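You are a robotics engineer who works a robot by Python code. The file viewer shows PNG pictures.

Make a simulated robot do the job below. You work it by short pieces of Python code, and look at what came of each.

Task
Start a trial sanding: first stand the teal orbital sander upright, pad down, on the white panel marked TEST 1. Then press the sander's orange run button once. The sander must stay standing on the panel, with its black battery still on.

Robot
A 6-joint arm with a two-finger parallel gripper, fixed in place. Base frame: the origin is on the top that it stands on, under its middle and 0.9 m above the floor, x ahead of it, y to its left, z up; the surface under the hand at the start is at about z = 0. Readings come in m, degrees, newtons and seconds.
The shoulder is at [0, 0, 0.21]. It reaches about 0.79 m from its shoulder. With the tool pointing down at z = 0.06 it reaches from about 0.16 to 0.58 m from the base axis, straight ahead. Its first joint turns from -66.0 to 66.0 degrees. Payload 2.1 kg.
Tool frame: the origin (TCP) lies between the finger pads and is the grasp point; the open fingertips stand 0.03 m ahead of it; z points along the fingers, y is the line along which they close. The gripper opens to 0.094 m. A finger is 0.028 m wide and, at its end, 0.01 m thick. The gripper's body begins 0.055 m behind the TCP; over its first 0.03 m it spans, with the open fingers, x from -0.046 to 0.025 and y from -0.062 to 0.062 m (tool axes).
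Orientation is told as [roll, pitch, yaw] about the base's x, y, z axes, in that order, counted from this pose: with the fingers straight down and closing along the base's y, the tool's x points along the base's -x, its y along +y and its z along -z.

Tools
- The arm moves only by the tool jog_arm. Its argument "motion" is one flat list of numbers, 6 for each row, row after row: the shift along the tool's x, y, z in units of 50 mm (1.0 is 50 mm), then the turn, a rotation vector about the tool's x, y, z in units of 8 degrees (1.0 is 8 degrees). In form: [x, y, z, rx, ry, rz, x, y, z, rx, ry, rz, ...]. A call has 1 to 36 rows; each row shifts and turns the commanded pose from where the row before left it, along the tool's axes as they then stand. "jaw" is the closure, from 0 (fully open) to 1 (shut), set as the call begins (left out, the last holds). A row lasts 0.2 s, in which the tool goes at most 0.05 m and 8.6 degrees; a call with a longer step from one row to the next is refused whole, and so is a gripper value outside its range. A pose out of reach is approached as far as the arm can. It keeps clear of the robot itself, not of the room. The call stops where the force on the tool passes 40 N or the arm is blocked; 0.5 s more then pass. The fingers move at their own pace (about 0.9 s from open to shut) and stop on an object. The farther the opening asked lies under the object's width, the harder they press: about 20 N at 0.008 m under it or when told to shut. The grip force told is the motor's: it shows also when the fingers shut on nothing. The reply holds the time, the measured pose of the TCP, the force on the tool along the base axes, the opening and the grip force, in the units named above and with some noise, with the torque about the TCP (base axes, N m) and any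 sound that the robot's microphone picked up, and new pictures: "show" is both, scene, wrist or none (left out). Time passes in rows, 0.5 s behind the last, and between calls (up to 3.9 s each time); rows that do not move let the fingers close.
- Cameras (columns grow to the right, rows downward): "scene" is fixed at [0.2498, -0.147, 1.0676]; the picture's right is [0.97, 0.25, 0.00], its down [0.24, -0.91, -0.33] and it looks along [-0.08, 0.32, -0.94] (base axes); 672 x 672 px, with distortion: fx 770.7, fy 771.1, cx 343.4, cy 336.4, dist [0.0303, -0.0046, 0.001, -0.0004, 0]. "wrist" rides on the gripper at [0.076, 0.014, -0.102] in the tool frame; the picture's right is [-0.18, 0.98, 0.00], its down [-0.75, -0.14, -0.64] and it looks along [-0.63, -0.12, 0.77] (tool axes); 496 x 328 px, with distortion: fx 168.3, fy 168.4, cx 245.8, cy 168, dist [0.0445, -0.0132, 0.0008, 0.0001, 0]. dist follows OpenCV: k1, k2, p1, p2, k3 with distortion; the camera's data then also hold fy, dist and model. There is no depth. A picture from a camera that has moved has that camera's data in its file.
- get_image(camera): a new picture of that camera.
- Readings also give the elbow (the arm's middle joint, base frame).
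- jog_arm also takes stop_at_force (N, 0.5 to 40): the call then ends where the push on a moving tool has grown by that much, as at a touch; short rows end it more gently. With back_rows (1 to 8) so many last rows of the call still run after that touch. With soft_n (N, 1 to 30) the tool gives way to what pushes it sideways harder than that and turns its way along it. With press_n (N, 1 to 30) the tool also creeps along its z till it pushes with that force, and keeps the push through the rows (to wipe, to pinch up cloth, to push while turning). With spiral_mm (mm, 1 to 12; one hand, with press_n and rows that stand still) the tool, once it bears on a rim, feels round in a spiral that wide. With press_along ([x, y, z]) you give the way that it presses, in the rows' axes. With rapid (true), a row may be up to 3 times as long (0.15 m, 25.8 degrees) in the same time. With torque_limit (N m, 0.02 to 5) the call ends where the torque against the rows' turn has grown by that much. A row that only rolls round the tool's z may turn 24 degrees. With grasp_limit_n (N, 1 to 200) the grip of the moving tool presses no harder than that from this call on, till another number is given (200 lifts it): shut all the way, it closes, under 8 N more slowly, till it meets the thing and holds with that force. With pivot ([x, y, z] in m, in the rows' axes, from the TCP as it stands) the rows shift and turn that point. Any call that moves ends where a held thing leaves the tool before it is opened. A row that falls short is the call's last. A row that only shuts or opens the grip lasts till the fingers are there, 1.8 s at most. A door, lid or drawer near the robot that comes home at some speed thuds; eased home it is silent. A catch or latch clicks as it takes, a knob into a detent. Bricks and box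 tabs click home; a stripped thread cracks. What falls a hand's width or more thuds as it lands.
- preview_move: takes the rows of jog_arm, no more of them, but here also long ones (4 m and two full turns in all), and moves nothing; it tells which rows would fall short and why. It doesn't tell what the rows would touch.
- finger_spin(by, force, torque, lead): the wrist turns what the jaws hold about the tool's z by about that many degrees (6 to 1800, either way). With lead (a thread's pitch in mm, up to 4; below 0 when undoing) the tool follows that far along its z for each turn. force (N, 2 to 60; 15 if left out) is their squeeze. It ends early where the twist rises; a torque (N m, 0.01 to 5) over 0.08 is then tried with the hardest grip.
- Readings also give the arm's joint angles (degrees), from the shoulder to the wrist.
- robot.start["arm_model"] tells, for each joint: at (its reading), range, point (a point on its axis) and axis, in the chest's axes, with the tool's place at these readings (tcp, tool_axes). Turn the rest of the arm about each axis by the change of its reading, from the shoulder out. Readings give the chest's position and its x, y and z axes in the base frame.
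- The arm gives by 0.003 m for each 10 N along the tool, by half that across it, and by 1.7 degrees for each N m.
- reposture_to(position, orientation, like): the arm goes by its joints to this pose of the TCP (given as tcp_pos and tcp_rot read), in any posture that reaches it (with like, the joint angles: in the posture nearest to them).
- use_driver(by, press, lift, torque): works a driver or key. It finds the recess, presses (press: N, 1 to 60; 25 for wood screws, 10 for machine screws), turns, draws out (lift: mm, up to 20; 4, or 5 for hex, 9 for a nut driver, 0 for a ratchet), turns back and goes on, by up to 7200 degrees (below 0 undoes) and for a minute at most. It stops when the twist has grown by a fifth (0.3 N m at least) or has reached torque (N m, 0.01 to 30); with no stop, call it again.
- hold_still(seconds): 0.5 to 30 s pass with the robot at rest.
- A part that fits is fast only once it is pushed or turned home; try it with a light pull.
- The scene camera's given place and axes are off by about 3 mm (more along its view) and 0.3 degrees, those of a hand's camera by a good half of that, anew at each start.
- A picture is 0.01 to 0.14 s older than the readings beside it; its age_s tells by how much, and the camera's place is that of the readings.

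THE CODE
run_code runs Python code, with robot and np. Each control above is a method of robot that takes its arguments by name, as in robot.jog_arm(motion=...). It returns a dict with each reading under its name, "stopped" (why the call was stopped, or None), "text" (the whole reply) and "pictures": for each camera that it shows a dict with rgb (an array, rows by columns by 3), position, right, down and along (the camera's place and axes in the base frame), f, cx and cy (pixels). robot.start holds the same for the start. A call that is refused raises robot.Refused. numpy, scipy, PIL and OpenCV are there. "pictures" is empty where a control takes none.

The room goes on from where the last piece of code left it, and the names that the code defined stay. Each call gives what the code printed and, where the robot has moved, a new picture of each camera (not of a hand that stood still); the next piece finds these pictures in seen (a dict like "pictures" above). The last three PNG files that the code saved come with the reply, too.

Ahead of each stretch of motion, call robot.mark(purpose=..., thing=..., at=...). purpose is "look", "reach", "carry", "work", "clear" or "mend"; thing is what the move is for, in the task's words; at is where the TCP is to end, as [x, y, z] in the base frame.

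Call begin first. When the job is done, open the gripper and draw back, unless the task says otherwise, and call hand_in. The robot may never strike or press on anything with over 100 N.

Request:
begin()

```text
The code runs in /workdir/runs/start0.
clock: 0.0
tcp_pos: [0.3433, 0.0845, 0.2676]
tcp_rot: [0.0, 0.0, 0.0]
contact_force: [-1.1, -0.2, 0.3]
torque: [0.01, 0.0, -0.03]
opening: 0.0942
finger_force: 0.0
joint angles: [-13.9, 1.0, 0.0, 89.3, 0.0, 90.0, 13.9]
elbow: [0.0028, 0.0015, 0.4582]
chest position: [0.0004, 0.0004, 0.2098]
chest axes: [[1.0, 0.0002, 0.0], [-0.0002, 1.0, 0.0], [0.0, 0.0, 1.0]]
at 0 s; pictures: scene, wrist
```

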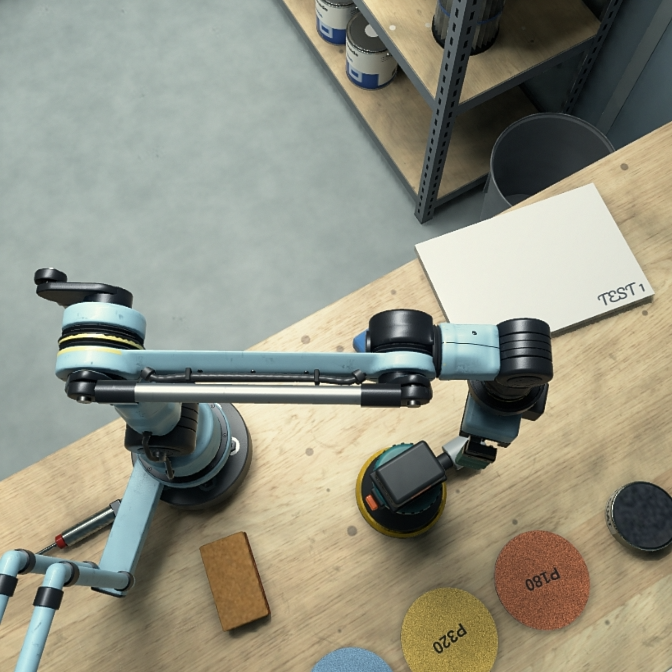

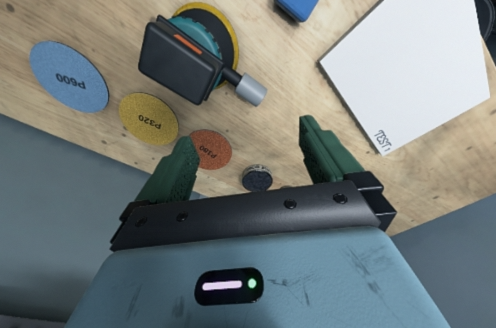

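```python
import cv2, json
from PIL import Image
s=robot.start
print(s.keys())
print(s['arm_model'])
for k,p in s['pictures'].items():
    print(k,{a:b for a,b in p.items() if a!='rgb'})
def crop(p,box,sc,name):
    im=Image.fromarray(p['rgb']).crop(box)
    im=im.resize((int(im.width*sc),int(im.height*sc)),Image.LANCZOS); im.save(name)
crop(s['pictures']['scene'],(330,400,520,560),5,'a.png')
crop(s['pictures']['wrist'],(110,0,310,130),5,'b.png')
```

```text
dict_keys(['stopped', 'text', 'clock', 'tcp_pos', 'tcp_rot', 'contact_force', 'torque', 'opening', 'finger_force', 'joint angles', 'elbow', 'chest position', 'chest axes', 'pictures', 'arm_model'])
{'at': [-13.92, 1.03, 0.0, 89.26, 0.0, 89.99, 13.9], 'range': [[-64.0, 64.0], [-52.0, 84.0], [0.0, 0.0], [28.0, 167.0], [-164.0, 164.0], [-115.0, 115.0], [-172.0, 172.0]], 'point': [[0.0, 0.0, -0.11], [0.0, 0.0, 0.0], [0.0013, 0.0003, 0.075], [0.0044, 0.0011, 0.25], [0.247, 0.0612, 0.2532], [0.3441, 0.0853, 0.2532], [0.3441, 0.0853, 0.1922]], 'axis': [[0.0, 0.0, -1.0], [0.0, 0.0, 0.0], [0.0, 0.0, 0.0], [0.0, 0.0, 0.0], [0.9707, 0.2405, 0.0], [-0.2405, 0.9706, -0.0001], [0.0001, 0.0, -1.0]], 'slides': [False, False, False, False, False, False, False], 'tcp': [0.3441, 0.0853, 0.0572], 'tool_axes': [[-1.0, -0.0002, -0.0001], [-0.0002, 1.0, 0.0], [0.0001, 0.0, -1.0]]}
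scene {'position': array([ 0.2498, -0.147 ,  1.0676]), 'right': array([0.9681, 0.2506, 0.    ]), 'down': array([ 0.2367, -0.9143, -0.3286]), 'along': array([-0.0824,  0.3181, -0.9445]), 'f': 770.7, 'cx': 343.4, 'cy': 336.4, 'fy': 771.1, 'dist': array([ 0.0303, -0.0046,  0.001 , -0.0004,  0.    ]), 'model': 'radial', 'age_s': 0.131}
wrist {'position': array([0.2679, 0.1001, 0.3705]), 'right': array([ 0.1838,  0.983 , -0.0022]), 'down': array([ 0.755 , -0.1397,  0.6407]), 'along': array([ 0.6296, -0.1193, -0.7677]), 'f': 168.3, 'cx': 245.8, 'cy': 168.0, 'fy': 168.4, 'dist': array([ 0.0445, -0.0132,  0.0008,  0.0001,  0.    ]), 'model': 'radial', 'age_s': 0.117}
at 0 s; pictures: a.png, b.png
```

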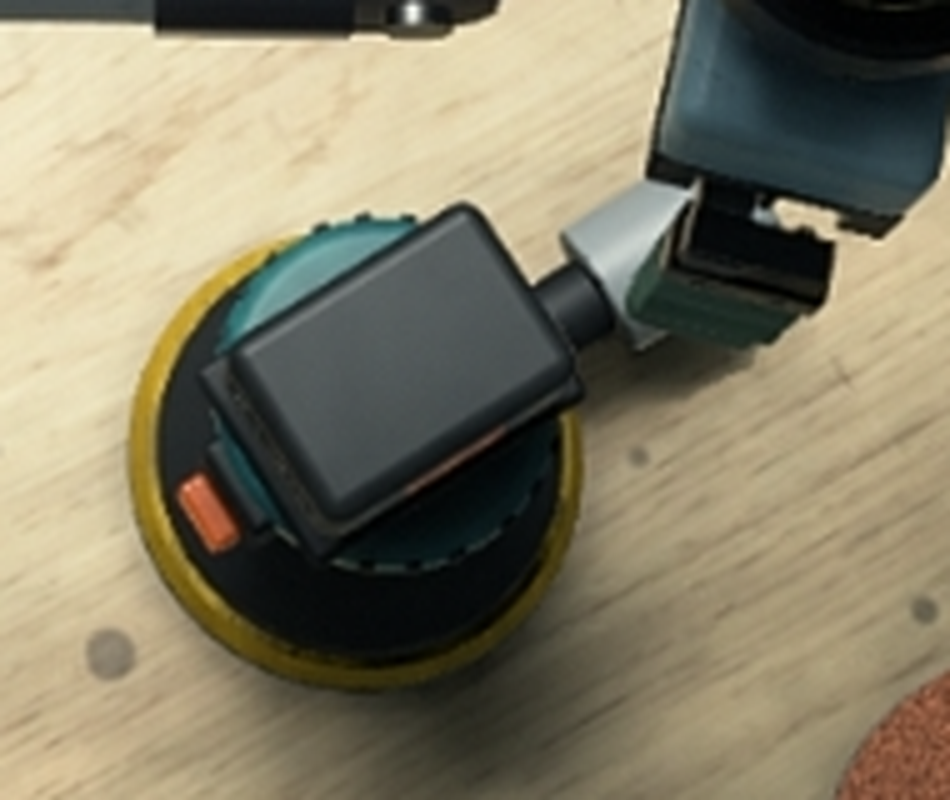

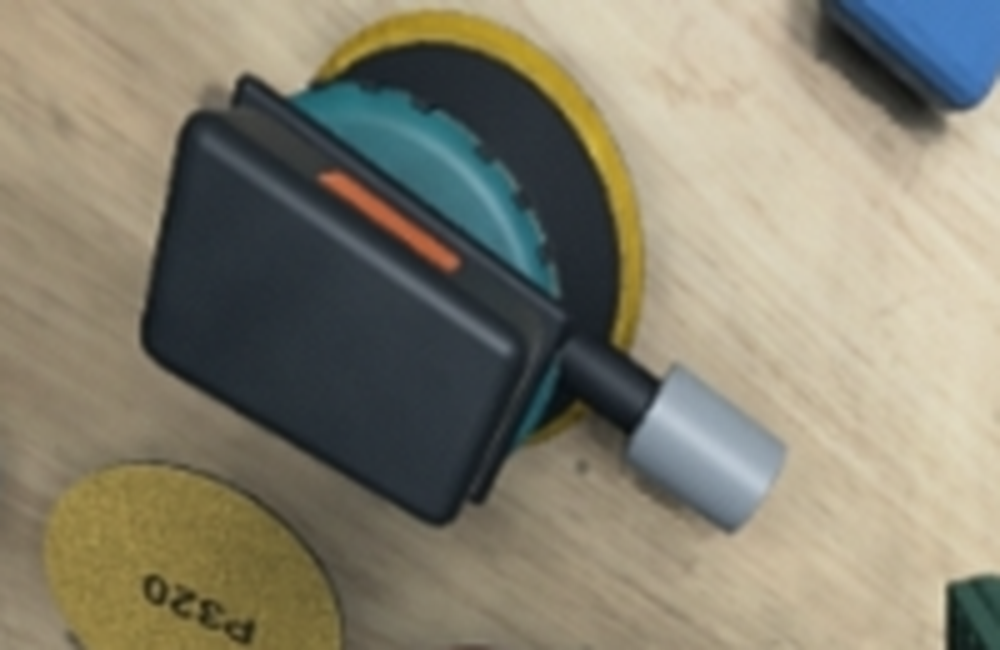

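```python
def avg(cam,n=8):
    ps=[robot.get_image(camera=cam) for _ in range(n)]
    ps=[(p['pictures'][cam] if 'pictures' in p else p) for p in ps]
    q=dict(ps[-1]); q['rgb']=np.mean([p['rgb'].astype(float) for p in ps],0).round().astype(np.uint8)
    for k in ['position','right','down','along']:
        q[k]=np.mean([p[k] for p in ps],0)
    return q
S0=avg('scene'); W0=avg('wrist')
def K(p): return np.array([[p['f'],0,p['cx']],[0,p['fy'],p['cy']],[0,0,1]])
def Rc(p): return np.array([p['right'],p['down'],p['along']])
def ray(p,uv):
    x=cv2.undistortPoints(np.array([[uv]],float),K(p),np.array(p['dist']))[0,0]
    d=Rc(p).T@np.array([x[0],x[1],1]); return d/np.linalg.norm(d)
def onz(p,uv,z):
    d=ray(p,uv); return p['position']+d*(z-p['position'][2])/d[2]
def proj(p,P):
    P=np.atleast_2d(np.array(P,float)); c=(P-p['position'])@Rc(p).T
    return cv2.projectPoints(c,np.zeros(3),np.zeros(3),K(p),np.array(p['dist']))[0][:,0]
def tri(*obs):
    A=np.zeros((3,3));b=np.zeros(3)
    for p,uv in obs:
        d=ray(p,uv);M=np.eye(3)-np.outer(d,d);A+=M;b+=M@p['position']
    X=np.linalg.solve(A,b)
    return X.round(4),[ (proj(p,X)[0]-uv).round(1) for p,uv in obs]
def crop(p,box,sc,name,g=1.0,pts=None,lines=None):
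    a=(255*(p['rgb']/255.)**g).astype(np.uint8)
    im=Image.fromarray(a).crop(box)
    im=np.array(im.resize((int(im.width*sc),int(im.height*sc)),Image.BICUBIC))
    f=lambda P:((proj(p,P)+.5-np.array(box[:2]))*sc-.5)
    if pts is not None:
        for q in f(pts): cv2.circle(im,tuple(int(round(v)) for v in q),3,(255,0,255),-1)
    if lines is not None:
        for L in lines: cv2.polylines(im,[f(L).round().astype(np.int32)],False,(255,0,0),1,cv2.LINE_AA)
    Image.fromarray(im).save(name)
def un(box,sc,x,y): return np.array([(x+.5)/sc-.5+box[0],(y+.5)/sc-.5+box[1]])
bs=(345,425,485,550); bw=(130,0,275,115)
crop(S0,bs,8,'a.png',0.6); crop(W0,bw,8,'b.png',0.6); crop(S0,(0,0,672,672),1.8,'c.png',0.8)
print(robot.get_image(camera='scene').keys())
```

```text
dict_keys(['stopped', 'text', 'taken', 'pictures'])
at 0 s; pictures: a.png, b.png, c.png
```

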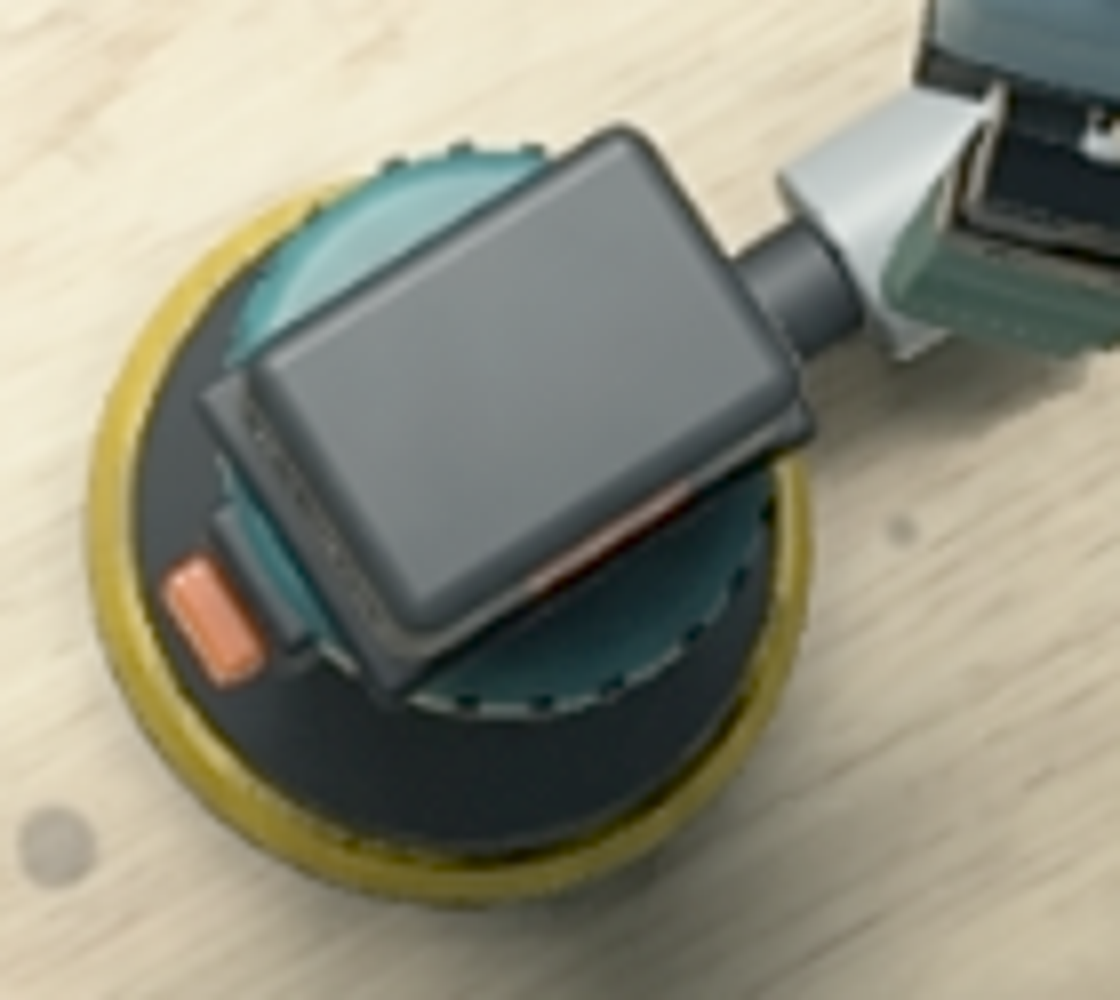

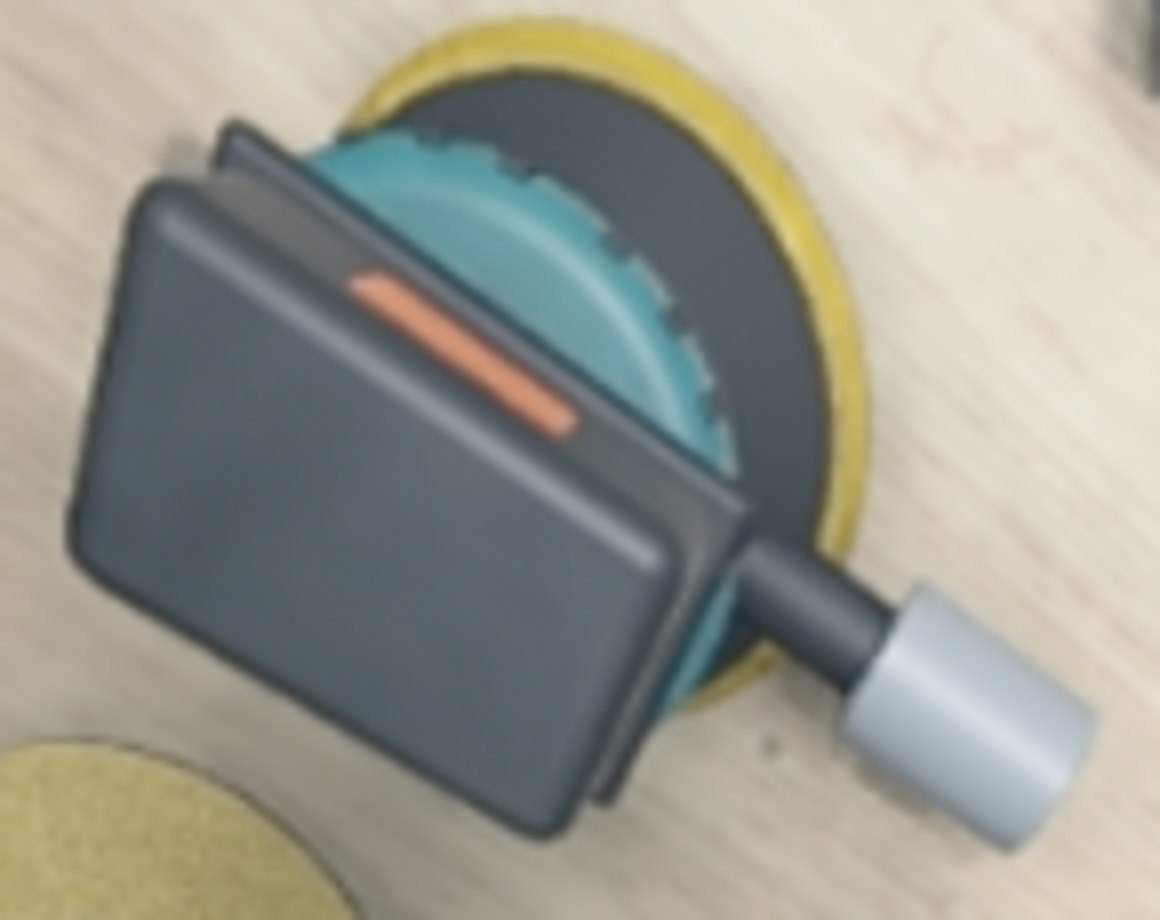

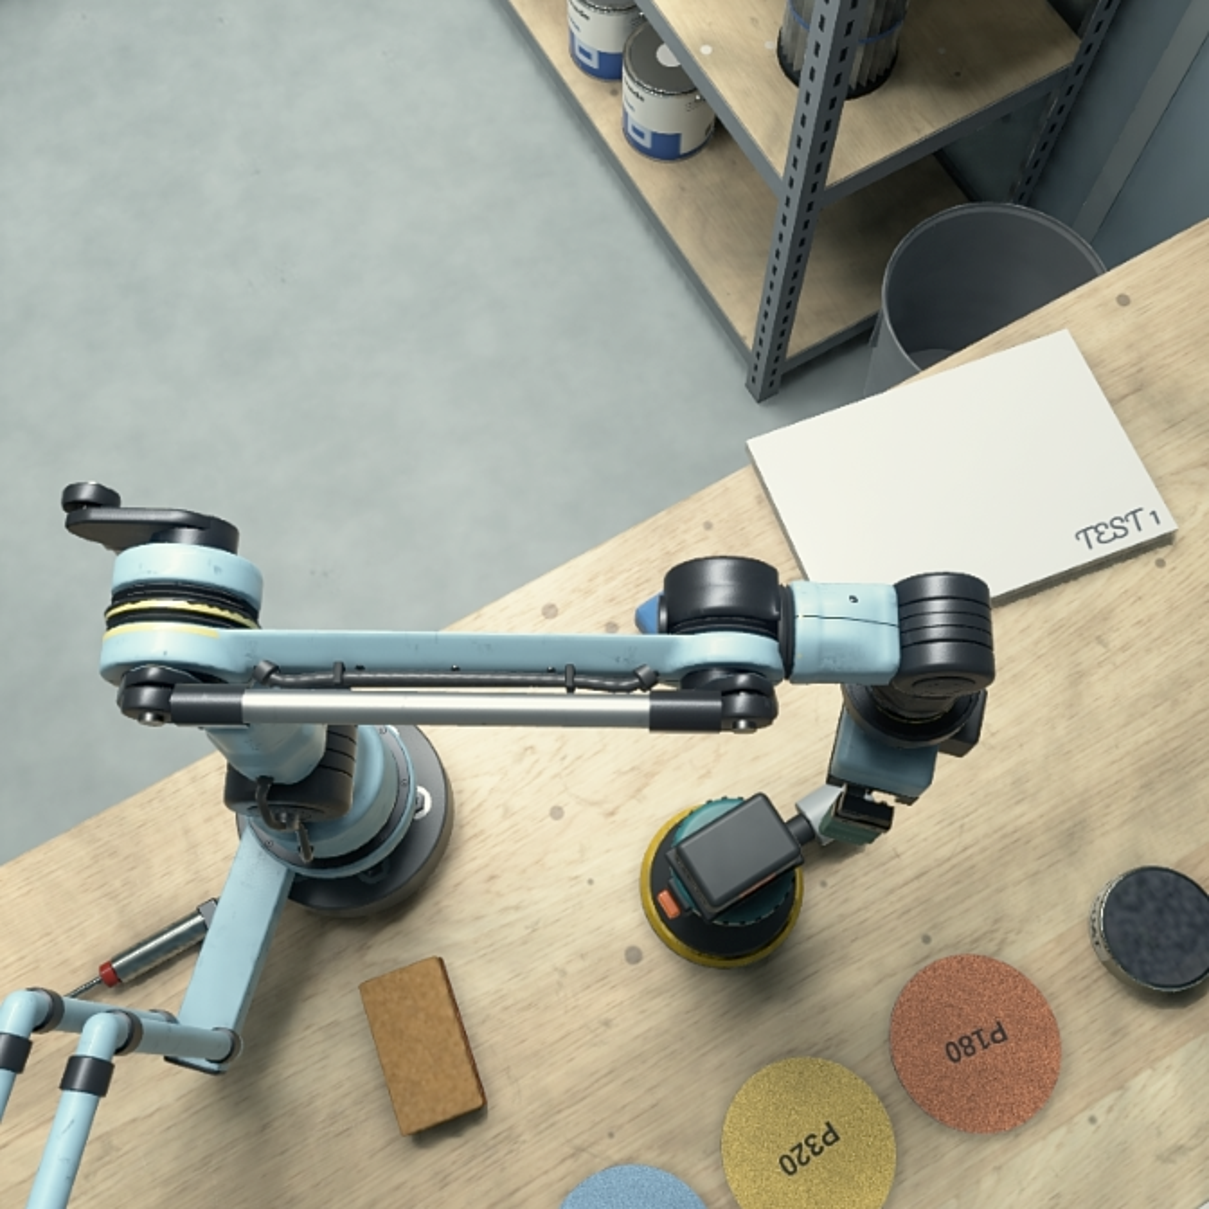

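```python
a=lambda x,y:(S0,un(bs,8,x,y)); b=lambda x,y:(W0,un(bw,8,x,y))
print('bat FL',tri(a(268,372),b(158,215)))
print('bat RL',tri(a(620,145),b(660,565)))
print('bat RR',tri(a(780,380),b(540,820)))
print('bat FR',tri(a(418,600),b(85,545)))
print('plate FL',tri(a(200,400),b(232,122)))
print('plate RR',tri(a(818,432),b(607,803)))
print('spot',tri(a(903,528),b(770,745)))
print('P320',tri((S0,(449,635.5)),(W0,(148,120))))
print('panel corners',tri((S0,(415,245)),(W0,(385,-3))),tri((S0,(654,294)),(W0,(383,155))),tri((S0,(592.5,183.5)),(W0,(490,98))))
def circfit(P):
    P=np.array(P);A=np.c_[2*P[:,:2],np.ones(len(P))];c=np.linalg.lstsq(A,(P[:,:2]**2).sum(1),rcond=None)[0]
    r=np.sqrt(c[2]+c[0]**2+c[1]**2);return c[:2].round(4),round(r,4),np.std(np.linalg.norm(P[:,:2]-c[:2],axis=1)).round(4)
for z in (0,0.006,0.012):
    print('pad',z,circfit([onz(*a(*q),z) for q in [(87,520),(130,345),(230,230),(320,183),(130,710),(260,850),(450,905),(640,860),(770,720),(812,520)]]),
      circfit([onz(*b(*q),z) for q in [(350,120),(430,40),(540,17),(680,55),(800,180),(868,380),(855,550),(750,680),(690,710)]]))
for z in (0.06,0.07,0.08,0.09,0.1,0.11):
    print('teal',z,circfit([onz(*a(*q),z) for q in [(228,350),(275,255),(355,185),(430,155),(500,150),(775,480),(755,555),(720,612),(655,668),(575,705),(500,716),(430,705),(330,655),(222,470)]]),
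      circfit([onz(*b(*q),z) for q in [(310,155),(390,130),(480,148),(570,192),(650,275),(700,360),(735,460)]]))
print([onz(S0,q,0.012).round(3) for q in [(415,245),(654,294),(592.5,183.5)]],onz(W0,(319,62),0.012))
```

```text
bat FL (array([0.2524, 0.0078, 0.1548]), [array([0.3, 0.1]), array([-0.2, -0.6])])
bat RL (array([0.2969, 0.0548, 0.1524]), [array([1.5, 0. ]), array([-0.8, -1.8])])
bat RR (array([0.3266, 0.0261, 0.1553]), [array([ 1.2, -0.1]), array([-0.7, -1.1])])
bat FR (array([ 0.2816, -0.0193,  0.1582]), [array([0.6, 0.1]), array([-0.4, -0.8])])
plate FL (array([0.2431, 0.0073, 0.1181]), [array([0.1, 0.1]), array([-0.1, -0.2])])
plate RR (array([0.3366, 0.0267, 0.1185]), [array([ 0.8, -0.1]), array([-0.4, -0.7])])
spot (array([ 0.3654,  0.0374, -0.0084]), [array([ 0.6, -0.1]), array([-0.2, -0.4])])
P320 (array([ 0.3888, -0.1474,  0.0058]), [array([-0.5, -0. ]), array([0.2, 0.3])])
panel corners (array([ 0.252 ,  0.4837, -0.2528]), [array([13.7, 15.6]), array([ 15.5, -20.3])]) (array([0.5815, 0.3896, 0.0145]), [array([-0.7, -2.4]), array([-1.8,  0.5])]) (array([0.4651, 0.5414, 0.0243]), [array([-0.8, -0.7]), array([-1. ,  0.8])])
pad 0 (array([0.2885, 0.0161]), np.float64(0.0626), np.float64(0.0003)) (array([0.2896, 0.0185]), np.float64(0.0625), np.float64(0.0004))
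pad 0.006 (array([0.2883, 0.0152]), np.float64(0.0622), np.float64(0.0003)) (array([0.2892, 0.0198]), np.float64(0.0615), np.float64(0.0004))
pad 0.012 (array([0.2881, 0.0143]), np.float64(0.0619), np.float64(0.0003)) (array([0.2889, 0.0211]), np.float64(0.0605), np.float64(0.0004))
teal 0.06 (array([0.2904, 0.0245]), np.float64(0.0455), np.float64(0.0002)) (array([0.2947, 0.0039]), np.float64(0.0518), np.float64(0.0003))
teal 0.07 (array([0.29  , 0.0228]), np.float64(0.0451), np.float64(0.0002)) (array([0.2939, 0.007 ]), np.float64(0.0501), np.float64(0.0003))
teal 0.08 (array([0.2896, 0.0211]), np.float64(0.0446), np.float64(0.0002)) (array([0.293 , 0.0101]), np.float64(0.0484), np.float64(0.0002))
teal 0.09 (array([0.2892, 0.0194]), np.float64(0.0442), np.float64(0.0002)) (array([0.2921, 0.0132]), np.float64(0.0468), np.float64(0.0002))
teal 0.1 (array([0.2888, 0.0177]), np.float64(0.0437), np.float64(0.0002)) (array([0.2913, 0.0163]), np.float64(0.0451), np.float64(0.0002))
teal 0.11 (array([0.2884, 0.016 ]), np.float64(0.0433), np.float64(0.0001)) (array([0.2904, 0.0194]), np.float64(0.0434), np.float64(0.0002))
[array([0.226, 0.377, 0.012]), array([0.584, 0.387, 0.012]), array([0.469, 0.549, 0.012])] [0.34232115 0.21898024 0.012     ]
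at 0 s; pictures: none, as the robot has not moved
```

```python
C=np.array([0.2893,0.017,0]); yaw=np.radians(46); u=np.array([np.cos(yaw),np.sin(yaw),0]); v=np.array([-u[1],u[0],0])
def onplane(p,uv,P0,n):
    d=ray(p,uv); return p['position']+d*((P0-p['position'])@n)/(d@n)
def loc(P): return np.array([(P-C)@u,(P-C)@v,P[2]]).round(4)
for n,q in [('btn',(215,618)),('btn front',(195,640)),('boss',(258,578)),('boss low',(245,597)),('tube',(800,290)),('can',(840,265))]:
    print(n,loc(onplane(*a(*q),C,v)))
for z in (0.06,0.08,0.1):
    print(z,[loc(onz(*a(*q),z)) for q in [(160,585),(205,548),(268,660),(222,690),(215,515),(305,648),(280,672)]])
for z in (0.095,0.1,0.105,0.11):
    print('ribs',z,circfit([onz(*a(*q),z) for q in [(393,165),(463,148),(535,148),(315,210),(262,272),(770,512),(742,578),(692,637),(615,685),(540,703),(465,700),(320,640)]]),[np.linalg.norm(loc(onz(*b(*q),z))[:2]).round(4) for q in [(435,137), (515,170), (615,240), (675,320), (715,410)]])
print('can',[loc(onplane(*b(*q),C,v)) for q in [(885,655),(1060,785),(800,605)]])
c=lambda x,y:(S0,un((0,0),1.8,x,y))
PC=[onz(*c(*q),0.012) for q in [(747,441),(1066,330),(1178,528)]]
print(PC,(PC[0]+PC[2])/2,np.linalg.norm(PC[0]-PC[1]),np.linalg.norm(PC[2]-PC[1]))
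crop(S0,(355,475,400,520),22,'a.png',0.5)
crop(W0,(0,0,496,328),2.5,'b.png',0.8)
```

```text
btn [-0.0521 -0.      0.0909]
btn front [-0.0552 -0.      0.0768]
boss [-0.0451 -0.      0.1098]
boss low [-0.0467 -0.      0.0941]
tube [0.0671 0.     0.0283]
can [ 0.0752 -0.      0.0281]
0.06 [array([-0.0539,  0.0117,  0.06  ]), array([-0.0446,  0.0129,  0.06  ]), array([-0.0454, -0.0073,  0.06  ]), array([-0.0542, -0.0075,  0.06  ]), array([-0.0404,  0.0165,  0.06  ]), array([-0.0393, -0.0088,  0.06  ]), array([-0.0448, -0.0099,  0.06  ])]
0.08 [array([-0.0557,  0.0098,  0.08  ]), array([-0.0466,  0.011 ,  0.08  ]), array([-0.0474, -0.0089,  0.08  ]), array([-0.056, -0.009,  0.08 ]), array([-0.0425,  0.0145,  0.08  ]), array([-0.0414, -0.0104,  0.08  ]), array([-0.0468, -0.0114,  0.08  ])]
0.1 [array([-0.0575,  0.0079,  0.1   ]), array([-0.0486,  0.009 ,  0.1   ]), array([-0.0494, -0.0104,  0.1   ]), array([-0.0578, -0.0106,  0.1   ]), array([-0.0446,  0.0125,  0.1   ]), array([-0.0435, -0.0119,  0.1   ]), array([-0.0488, -0.0129,  0.1   ])]
ribs 0.095 (array([0.2892, 0.0196]), np.float64(0.0437), np.float64(0.0003)) [np.float64(0.0429), np.float64(0.0417), np.float64(0.042), np.float64(0.0421), np.float64(0.0424)]
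ribs 0.1 (array([0.289 , 0.0187]), np.float64(0.0435), np.float64(0.0003)) [np.float64(0.0428), np.float64(0.042), np.float64(0.0427), np.float64(0.0429), np.float64(0.0432)]
ribs 0.105 (array([0.2888, 0.0179]), np.float64(0.0433), np.float64(0.0003)) [np.float64(0.0429), np.float64(0.0424), np.float64(0.0434), np.float64(0.0437), np.float64(0.044)]
ribs 0.11 (array([0.2886, 0.017 ]), np.float64(0.0431), np.float64(0.0003)) [np.float64(0.0429), np.float64(0.0428), np.float64(0.044), np.float64(0.0444), np.float64(0.0448)]
can [array([0.0796, 0.    , 0.0197]), array([ 0.1309, -0.    ,  0.0229]), array([0.0574, 0.    , 0.0293])]
[array([0.22545264, 0.37752265, 0.012     ]), array([0.46815138, 0.5491197 , 0.012     ]), array([0.58390236, 0.38872134, 0.012     ])] [0.4046775  0.38312199 0.012     ] 0.2972343021635808 0.19780273970826442
at 0 s; pictures: a.png, b.png
```

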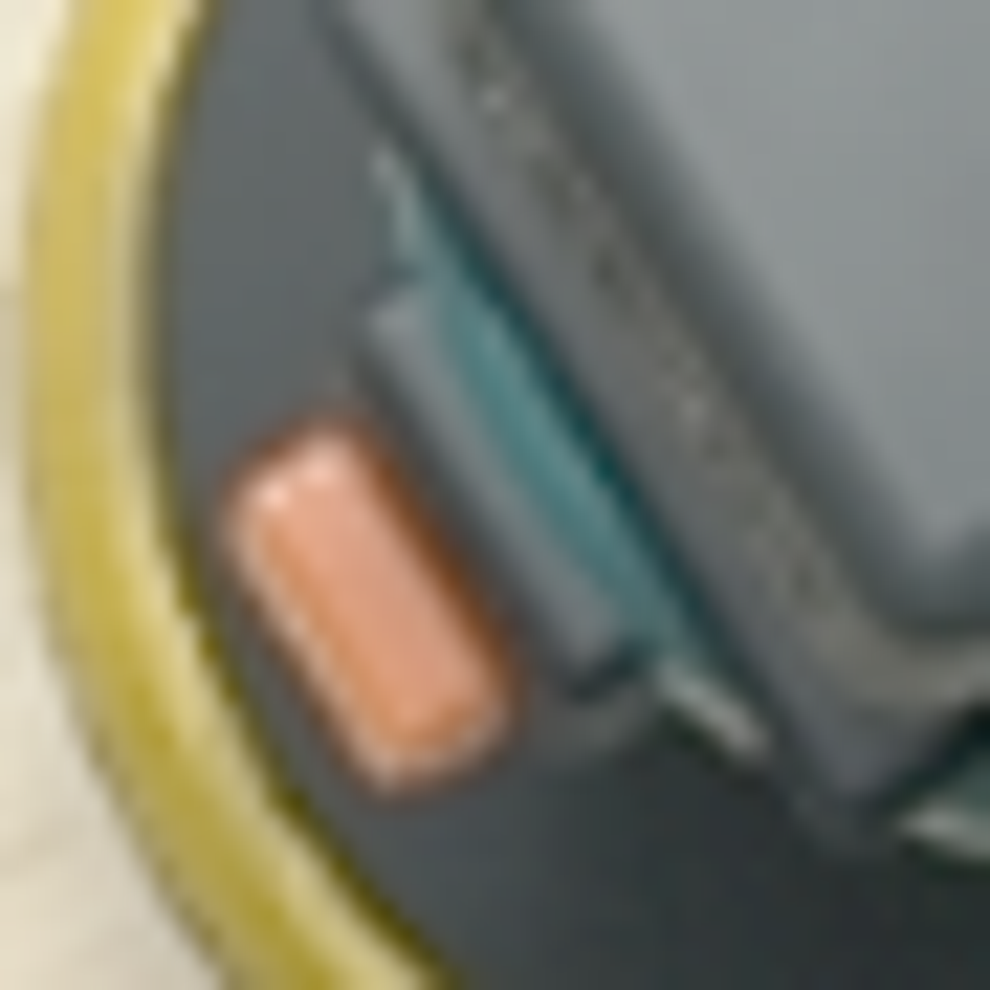

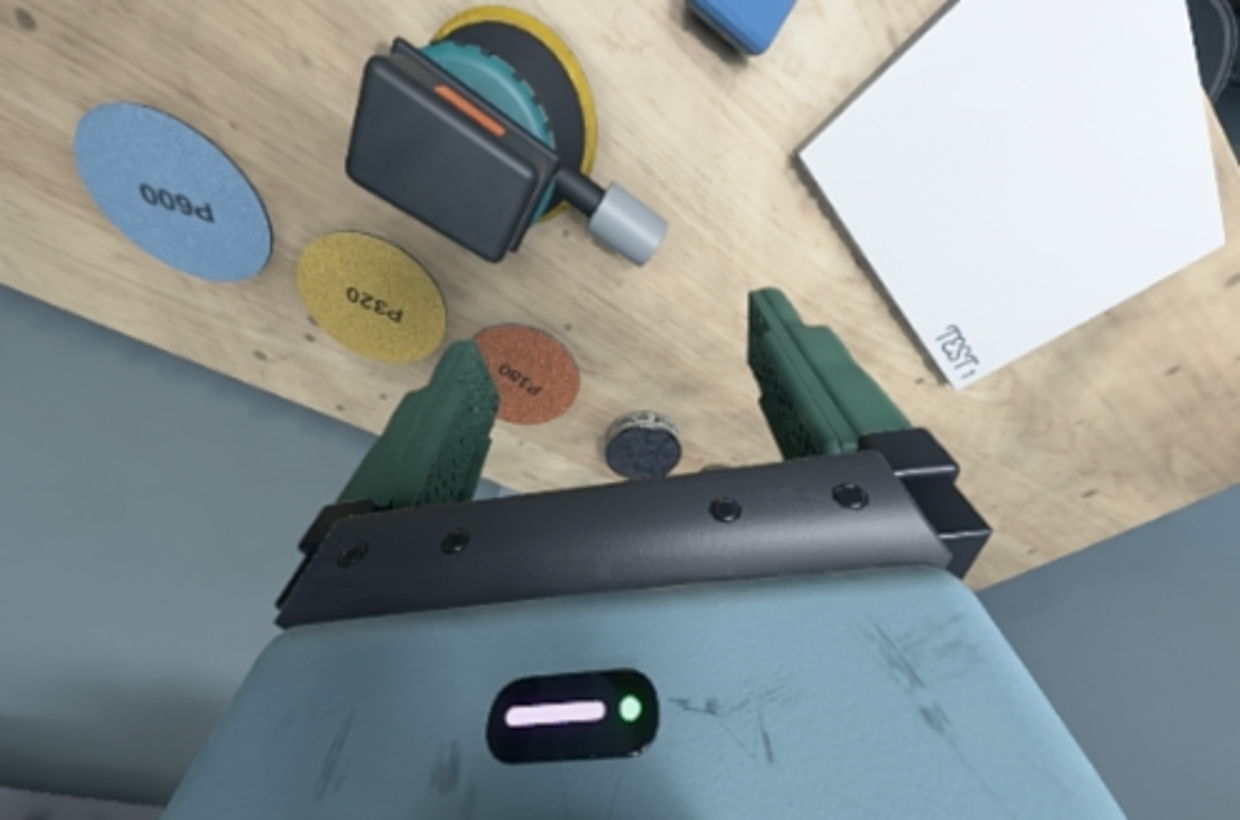

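```python
from scipy.spatial.transform import Rotation as Rot, Slerp
R0=np.diag([-1.,1,-1])
def RR(rpy): return Rot.from_euler('xyz',rpy,degrees=True).as_matrix()@R0
cmdP=np.array(s['tcp_pos']); cmdR=RR(s['tcp_rot'])
def rows_for(poses,P=None,R=None):
    P=cmdP if P is None else P; R=cmdR if R is None else R; out=[]
    for p,r in poses:
        out+=list(R.T@(p-P)/0.05)+list(np.degrees(Rot.from_matrix(R.T@r).as_rotvec())/8); P,R=p,r
    return [float(x) for x in out]
def line(p,rpy,n,P=None,R=None,ease=True):
    P=cmdP if P is None else P; R=cmdR if R is None else R
    t=np.arange(1,n+1)/n
    if ease: t=t*t*(3-2*t)
    sl=Slerp([0,1],Rot.from_matrix([R,RR(rpy)]))
    return [(P+(np.array(p)-P)*k,sl(min(k,1)).as_matrix()) for k in t]
def go(poses,**kw):
    global cmdP,cmdR,last
    last=robot.jog_arm(motion=rows_for(poses),**kw)
    if last['stopped']: cmdP=np.array(last['tcp_pos']); cmdR=RR(last['tcp_rot'])
    else: cmdP,cmdR=poses[-1]
    print(last['text']); return last
tgt=[0.2892,0.0172,0.205]
ps=line(tgt,[0,0,46],9)
plan=[ps[-1],(np.array([0.289,0.017,0.108]),RR([0,0,46])),(np.array([0.289,0.017,0.18]),RR([0,0,46])),(np.array([0.385,0.369,0.18]),RR([0,0,44])),(np.array([0.385,0.369,0.12]),RR([0,0,44])),(np.array([0.385,0.369,0.22]),RR([0,0,44])),(np.array([0.30,0.29,0.2]),RR([0,-30,44])),(np.array([0.31,0.297,0.115]),RR([0,-45,44])),(np.array([0.31,0.297,0.11]),RR([0,-60,44]))]
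print(robot.preview_move(motion=rows_for(plan))['text'])
robot.mark(purpose='reach',thing='teal orbital sander',at=tgt)
go(ps,jaw=0)
W1=avg('wrist'); S1=avg('scene')
crop(W1,(150,0,370,190),5,'a.png',0.6)
```

```text
every row is in reach
clock: 2.2
tcp_pos: [0.2897, 0.0172, 0.2027]
tcp_rot: [0.0, -0.2, 46.2]
contact_force: [-0.3, -0.2, -0.3]
torque: [0.01, 0.0, 0.02]
opening: 0.0942
finger_force: 0.0
joint angles: [-3.4, -12.4, 0.0, 102.6, 0.2, 89.9, -42.8]
elbow: [-0.0552, -0.0055, 0.4527]
joints allow a turn about the tool's z of: [210.0, -130.0]
chest position: [0.0004, 0.0004, 0.2098]
chest axes: [[1.0, 0.0, 0.0], [0.0, 1.0, 0.0], [0.0, 0.0, 1.0]]
at 2 s; pictures: scene, wrist, a.png
```

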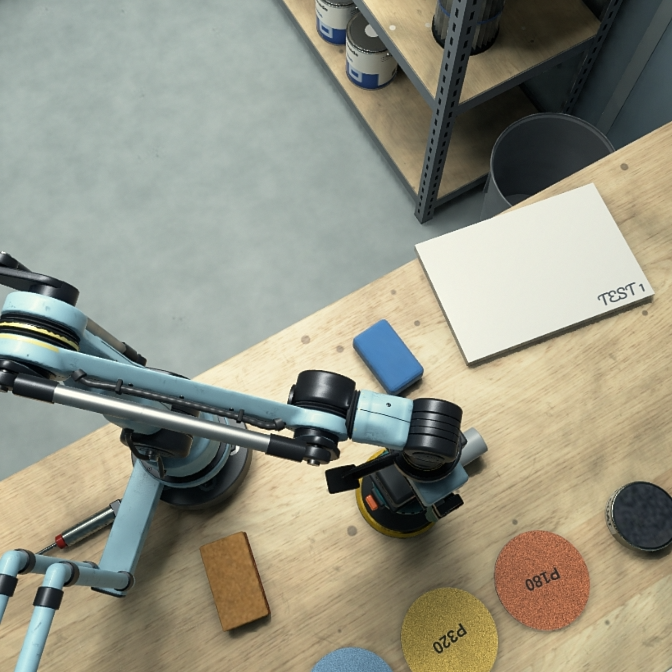

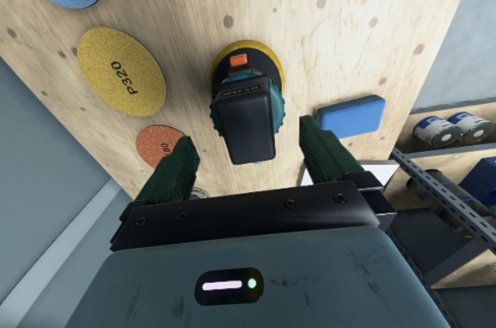

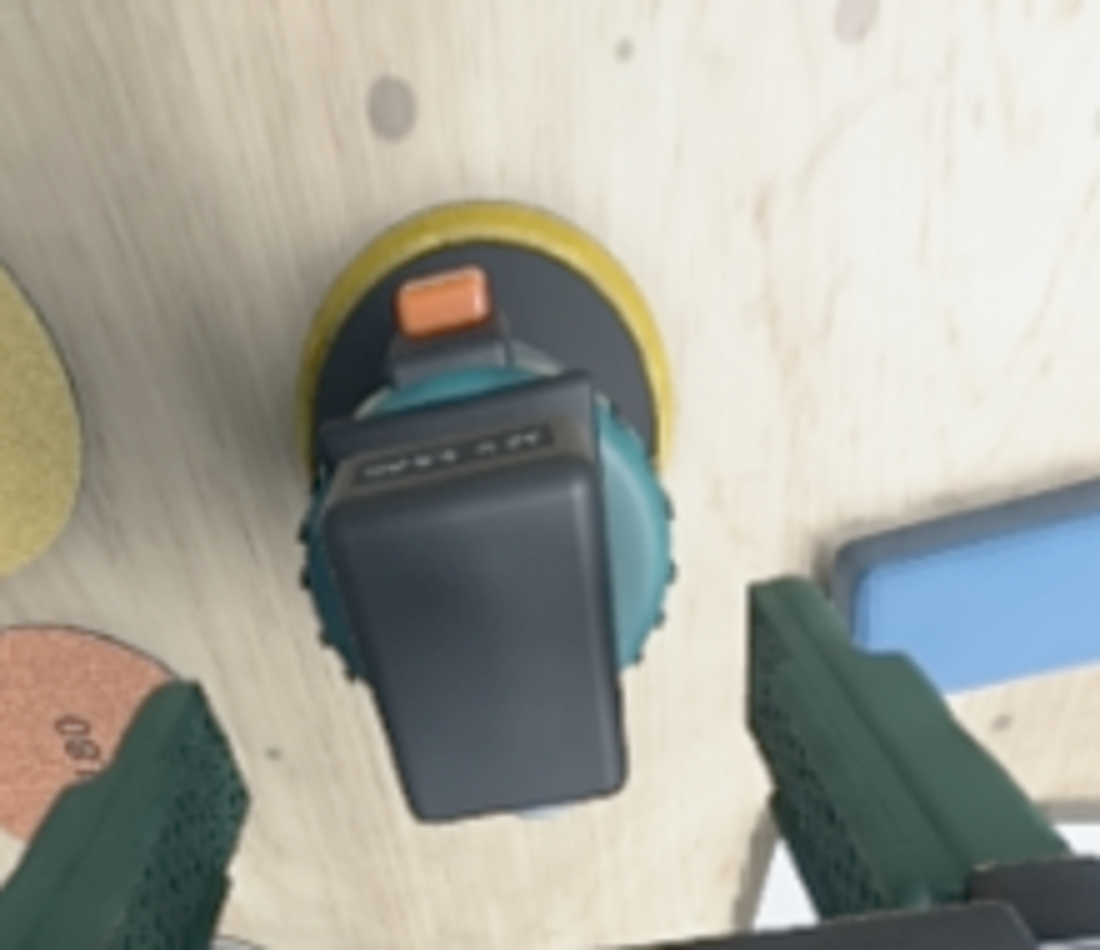

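```python
b1=(150,0,370,190)
e=lambda x,y:(W1,un(b1,5,x,y))
print(W1['position'],W1['along'])
print('plate FL',tri(a(200,400),b(232,122),e(590,372)))
print('plate FR',tri(a(385,690),e(320,428)))
print('bat FL',tri(a(268,372),b(158,215),e(580,485)), tri(b(158,215),e(580,485)))
print('bat RL',tri(b(660,565),e(612,785)))
print('bat RR',tri(b(540,820),e(425,812)))
print('btn',tri(a(215,618),e(443,303)))
for z in (0.095,0.1,0.105,0.11):
    print(z,circfit([onz(*e(*q),z) for q in [(303,535),(301,580),(321,640),(349,678),(639,660),(665,618),(677,570),(672,518),(657,468),(635,430)]]))
for z in (0,0.005): print('pad',circfit([onz(*e(*q),z) for q in [(296,420),(312,325),(375,240),(480,199),(580,230),(650,310),(677,410)]]))
for z in (0.15,0.155): print([loc(onz(*e(*q),z)) for q in [(325,530),(410,810),(598,480),(627,780)]])
Pt=np.array(last['tcp_pos']);Rt=RR(last['tcp_rot'])
th=np.linspace(0,2*np.pi,80)
circ=lambda c,r,z:np.c_[c[0]+r*np.cos(th),c[1]+r*np.sin(th),z+0*th]
fl=[np.array([Pt+Rt@np.array(q) for q in [(0.014,y,-0.03),(0.014,y,0.03),(-0.014,y,0.03),(-0.014,y,-0.03)]]) for y in (-0.047,0.047)]
crop(W1,(160,20,340,200),6,'a.png',0.6,lines=fl+[circ(C,0.044,0.105),circ(C,0.0625,0)])
```

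```text
[ 0.2267 -0.0268  0.3057] [ 0.5251  0.3765 -0.7632]
plate FL (array([0.2437, 0.009 , 0.1239]), [array([ 1., -2.]), array([-0.4, -0.1]), array([-1.5, -2.3])])
plate FR (array([ 0.2808, -0.0275,  0.1282]), [array([ 0.9, -1.3]), array([-1.2, -1.9])])
bat FL (array([0.253 , 0.0099, 0.1618]), [array([ 1.5, -2.5]), array([-1. , -0.3]), array([-1.9, -3.1])]) (array([0.2535, 0.0119, 0.1646]), [array([-0. , -0.1]), array([-0.1,  0.1])])
bat RL (array([0.297 , 0.0573, 0.162 ]), [array([ 0.1, -0.4]), array([-0.3,  0.2])])
bat RR (array([0.3258, 0.0291, 0.1622]), [array([ 0.1, -0.2]), array([-0.2,  0.1])])
btn (array([ 0.2545, -0.0182,  0.0913]), [array([ 1.5, -1.6]), array([-1.1, -2.8])])
0.095 (array([0.2982, 0.0268]), np.float64(0.0482), np.float64(0.0004))
0.1 (array([0.2965, 0.0255]), np.float64(0.0471), np.float64(0.0004))
0.105 (array([0.2948, 0.0242]), np.float64(0.0459), np.float64(0.0003))
0.11 (array([0.2931, 0.023 ]), np.float64(0.0448), np.float64(0.0003))
pad (array([0.2924, 0.0221]), np.float64(0.0633), np.float64(0.0004))
pad (array([0.2914, 0.0213]), np.float64(0.0622), np.float64(0.0004))
[array([-0.0243, -0.0238,  0.15  ]), array([ 0.042 , -0.0237,  0.15  ]), array([-0.024 ,  0.0263,  0.15  ]), array([0.0425, 0.027 , 0.15  ])]
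[array([-0.0259, -0.0225,  0.155 ]), array([ 0.0382, -0.0225,  0.155 ]), array([-0.0257,  0.026 ,  0.155 ]), array([0.0387, 0.0266, 0.155 ])]
at 2 s; pictures: a.png
```

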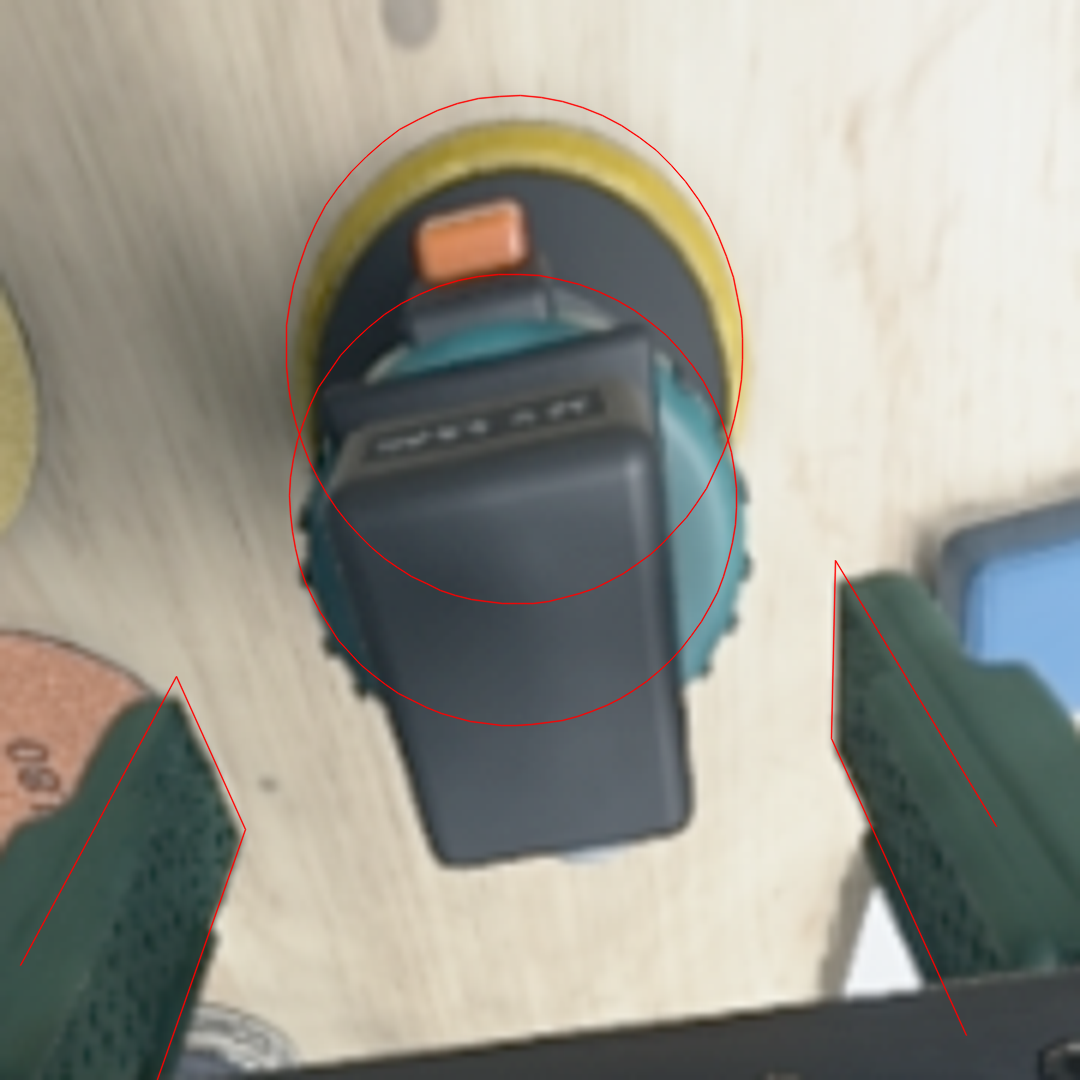

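```python
from scipy.optimize import least_squares
# orthophotos of bench plane and patch matching
def ortho(p,x0,y0,n,res,z=0):
    g=np.mgrid[0:n,0:n].astype(float); P=np.c_[x0+(g[1].ravel()-n/2)*res,y0+(g[0].ravel()-n/2)*res,np.full(n*n,z)]
    q=proj(p,P).astype(np.float32).reshape(n,n,2)
    bad=(((P-p['position'])@p['along'])/np.linalg.norm(P-p['position'],axis=1)<0.45).reshape(n,n); q[bad]=-10
    return cv2.remap(p['rgb'],q[...,0],q[...,1],cv2.INTER_CUBIC)
ims=[ortho(p,0.33,0.08,700,0.001) for p in (S0,S1,W0,W1)]
Image.fromarray(np.vstack([np.hstack(ims[:2]),np.hstack(ims[2:])])).save('a.png')
```

```text
at 2 s; pictures: a.png
```

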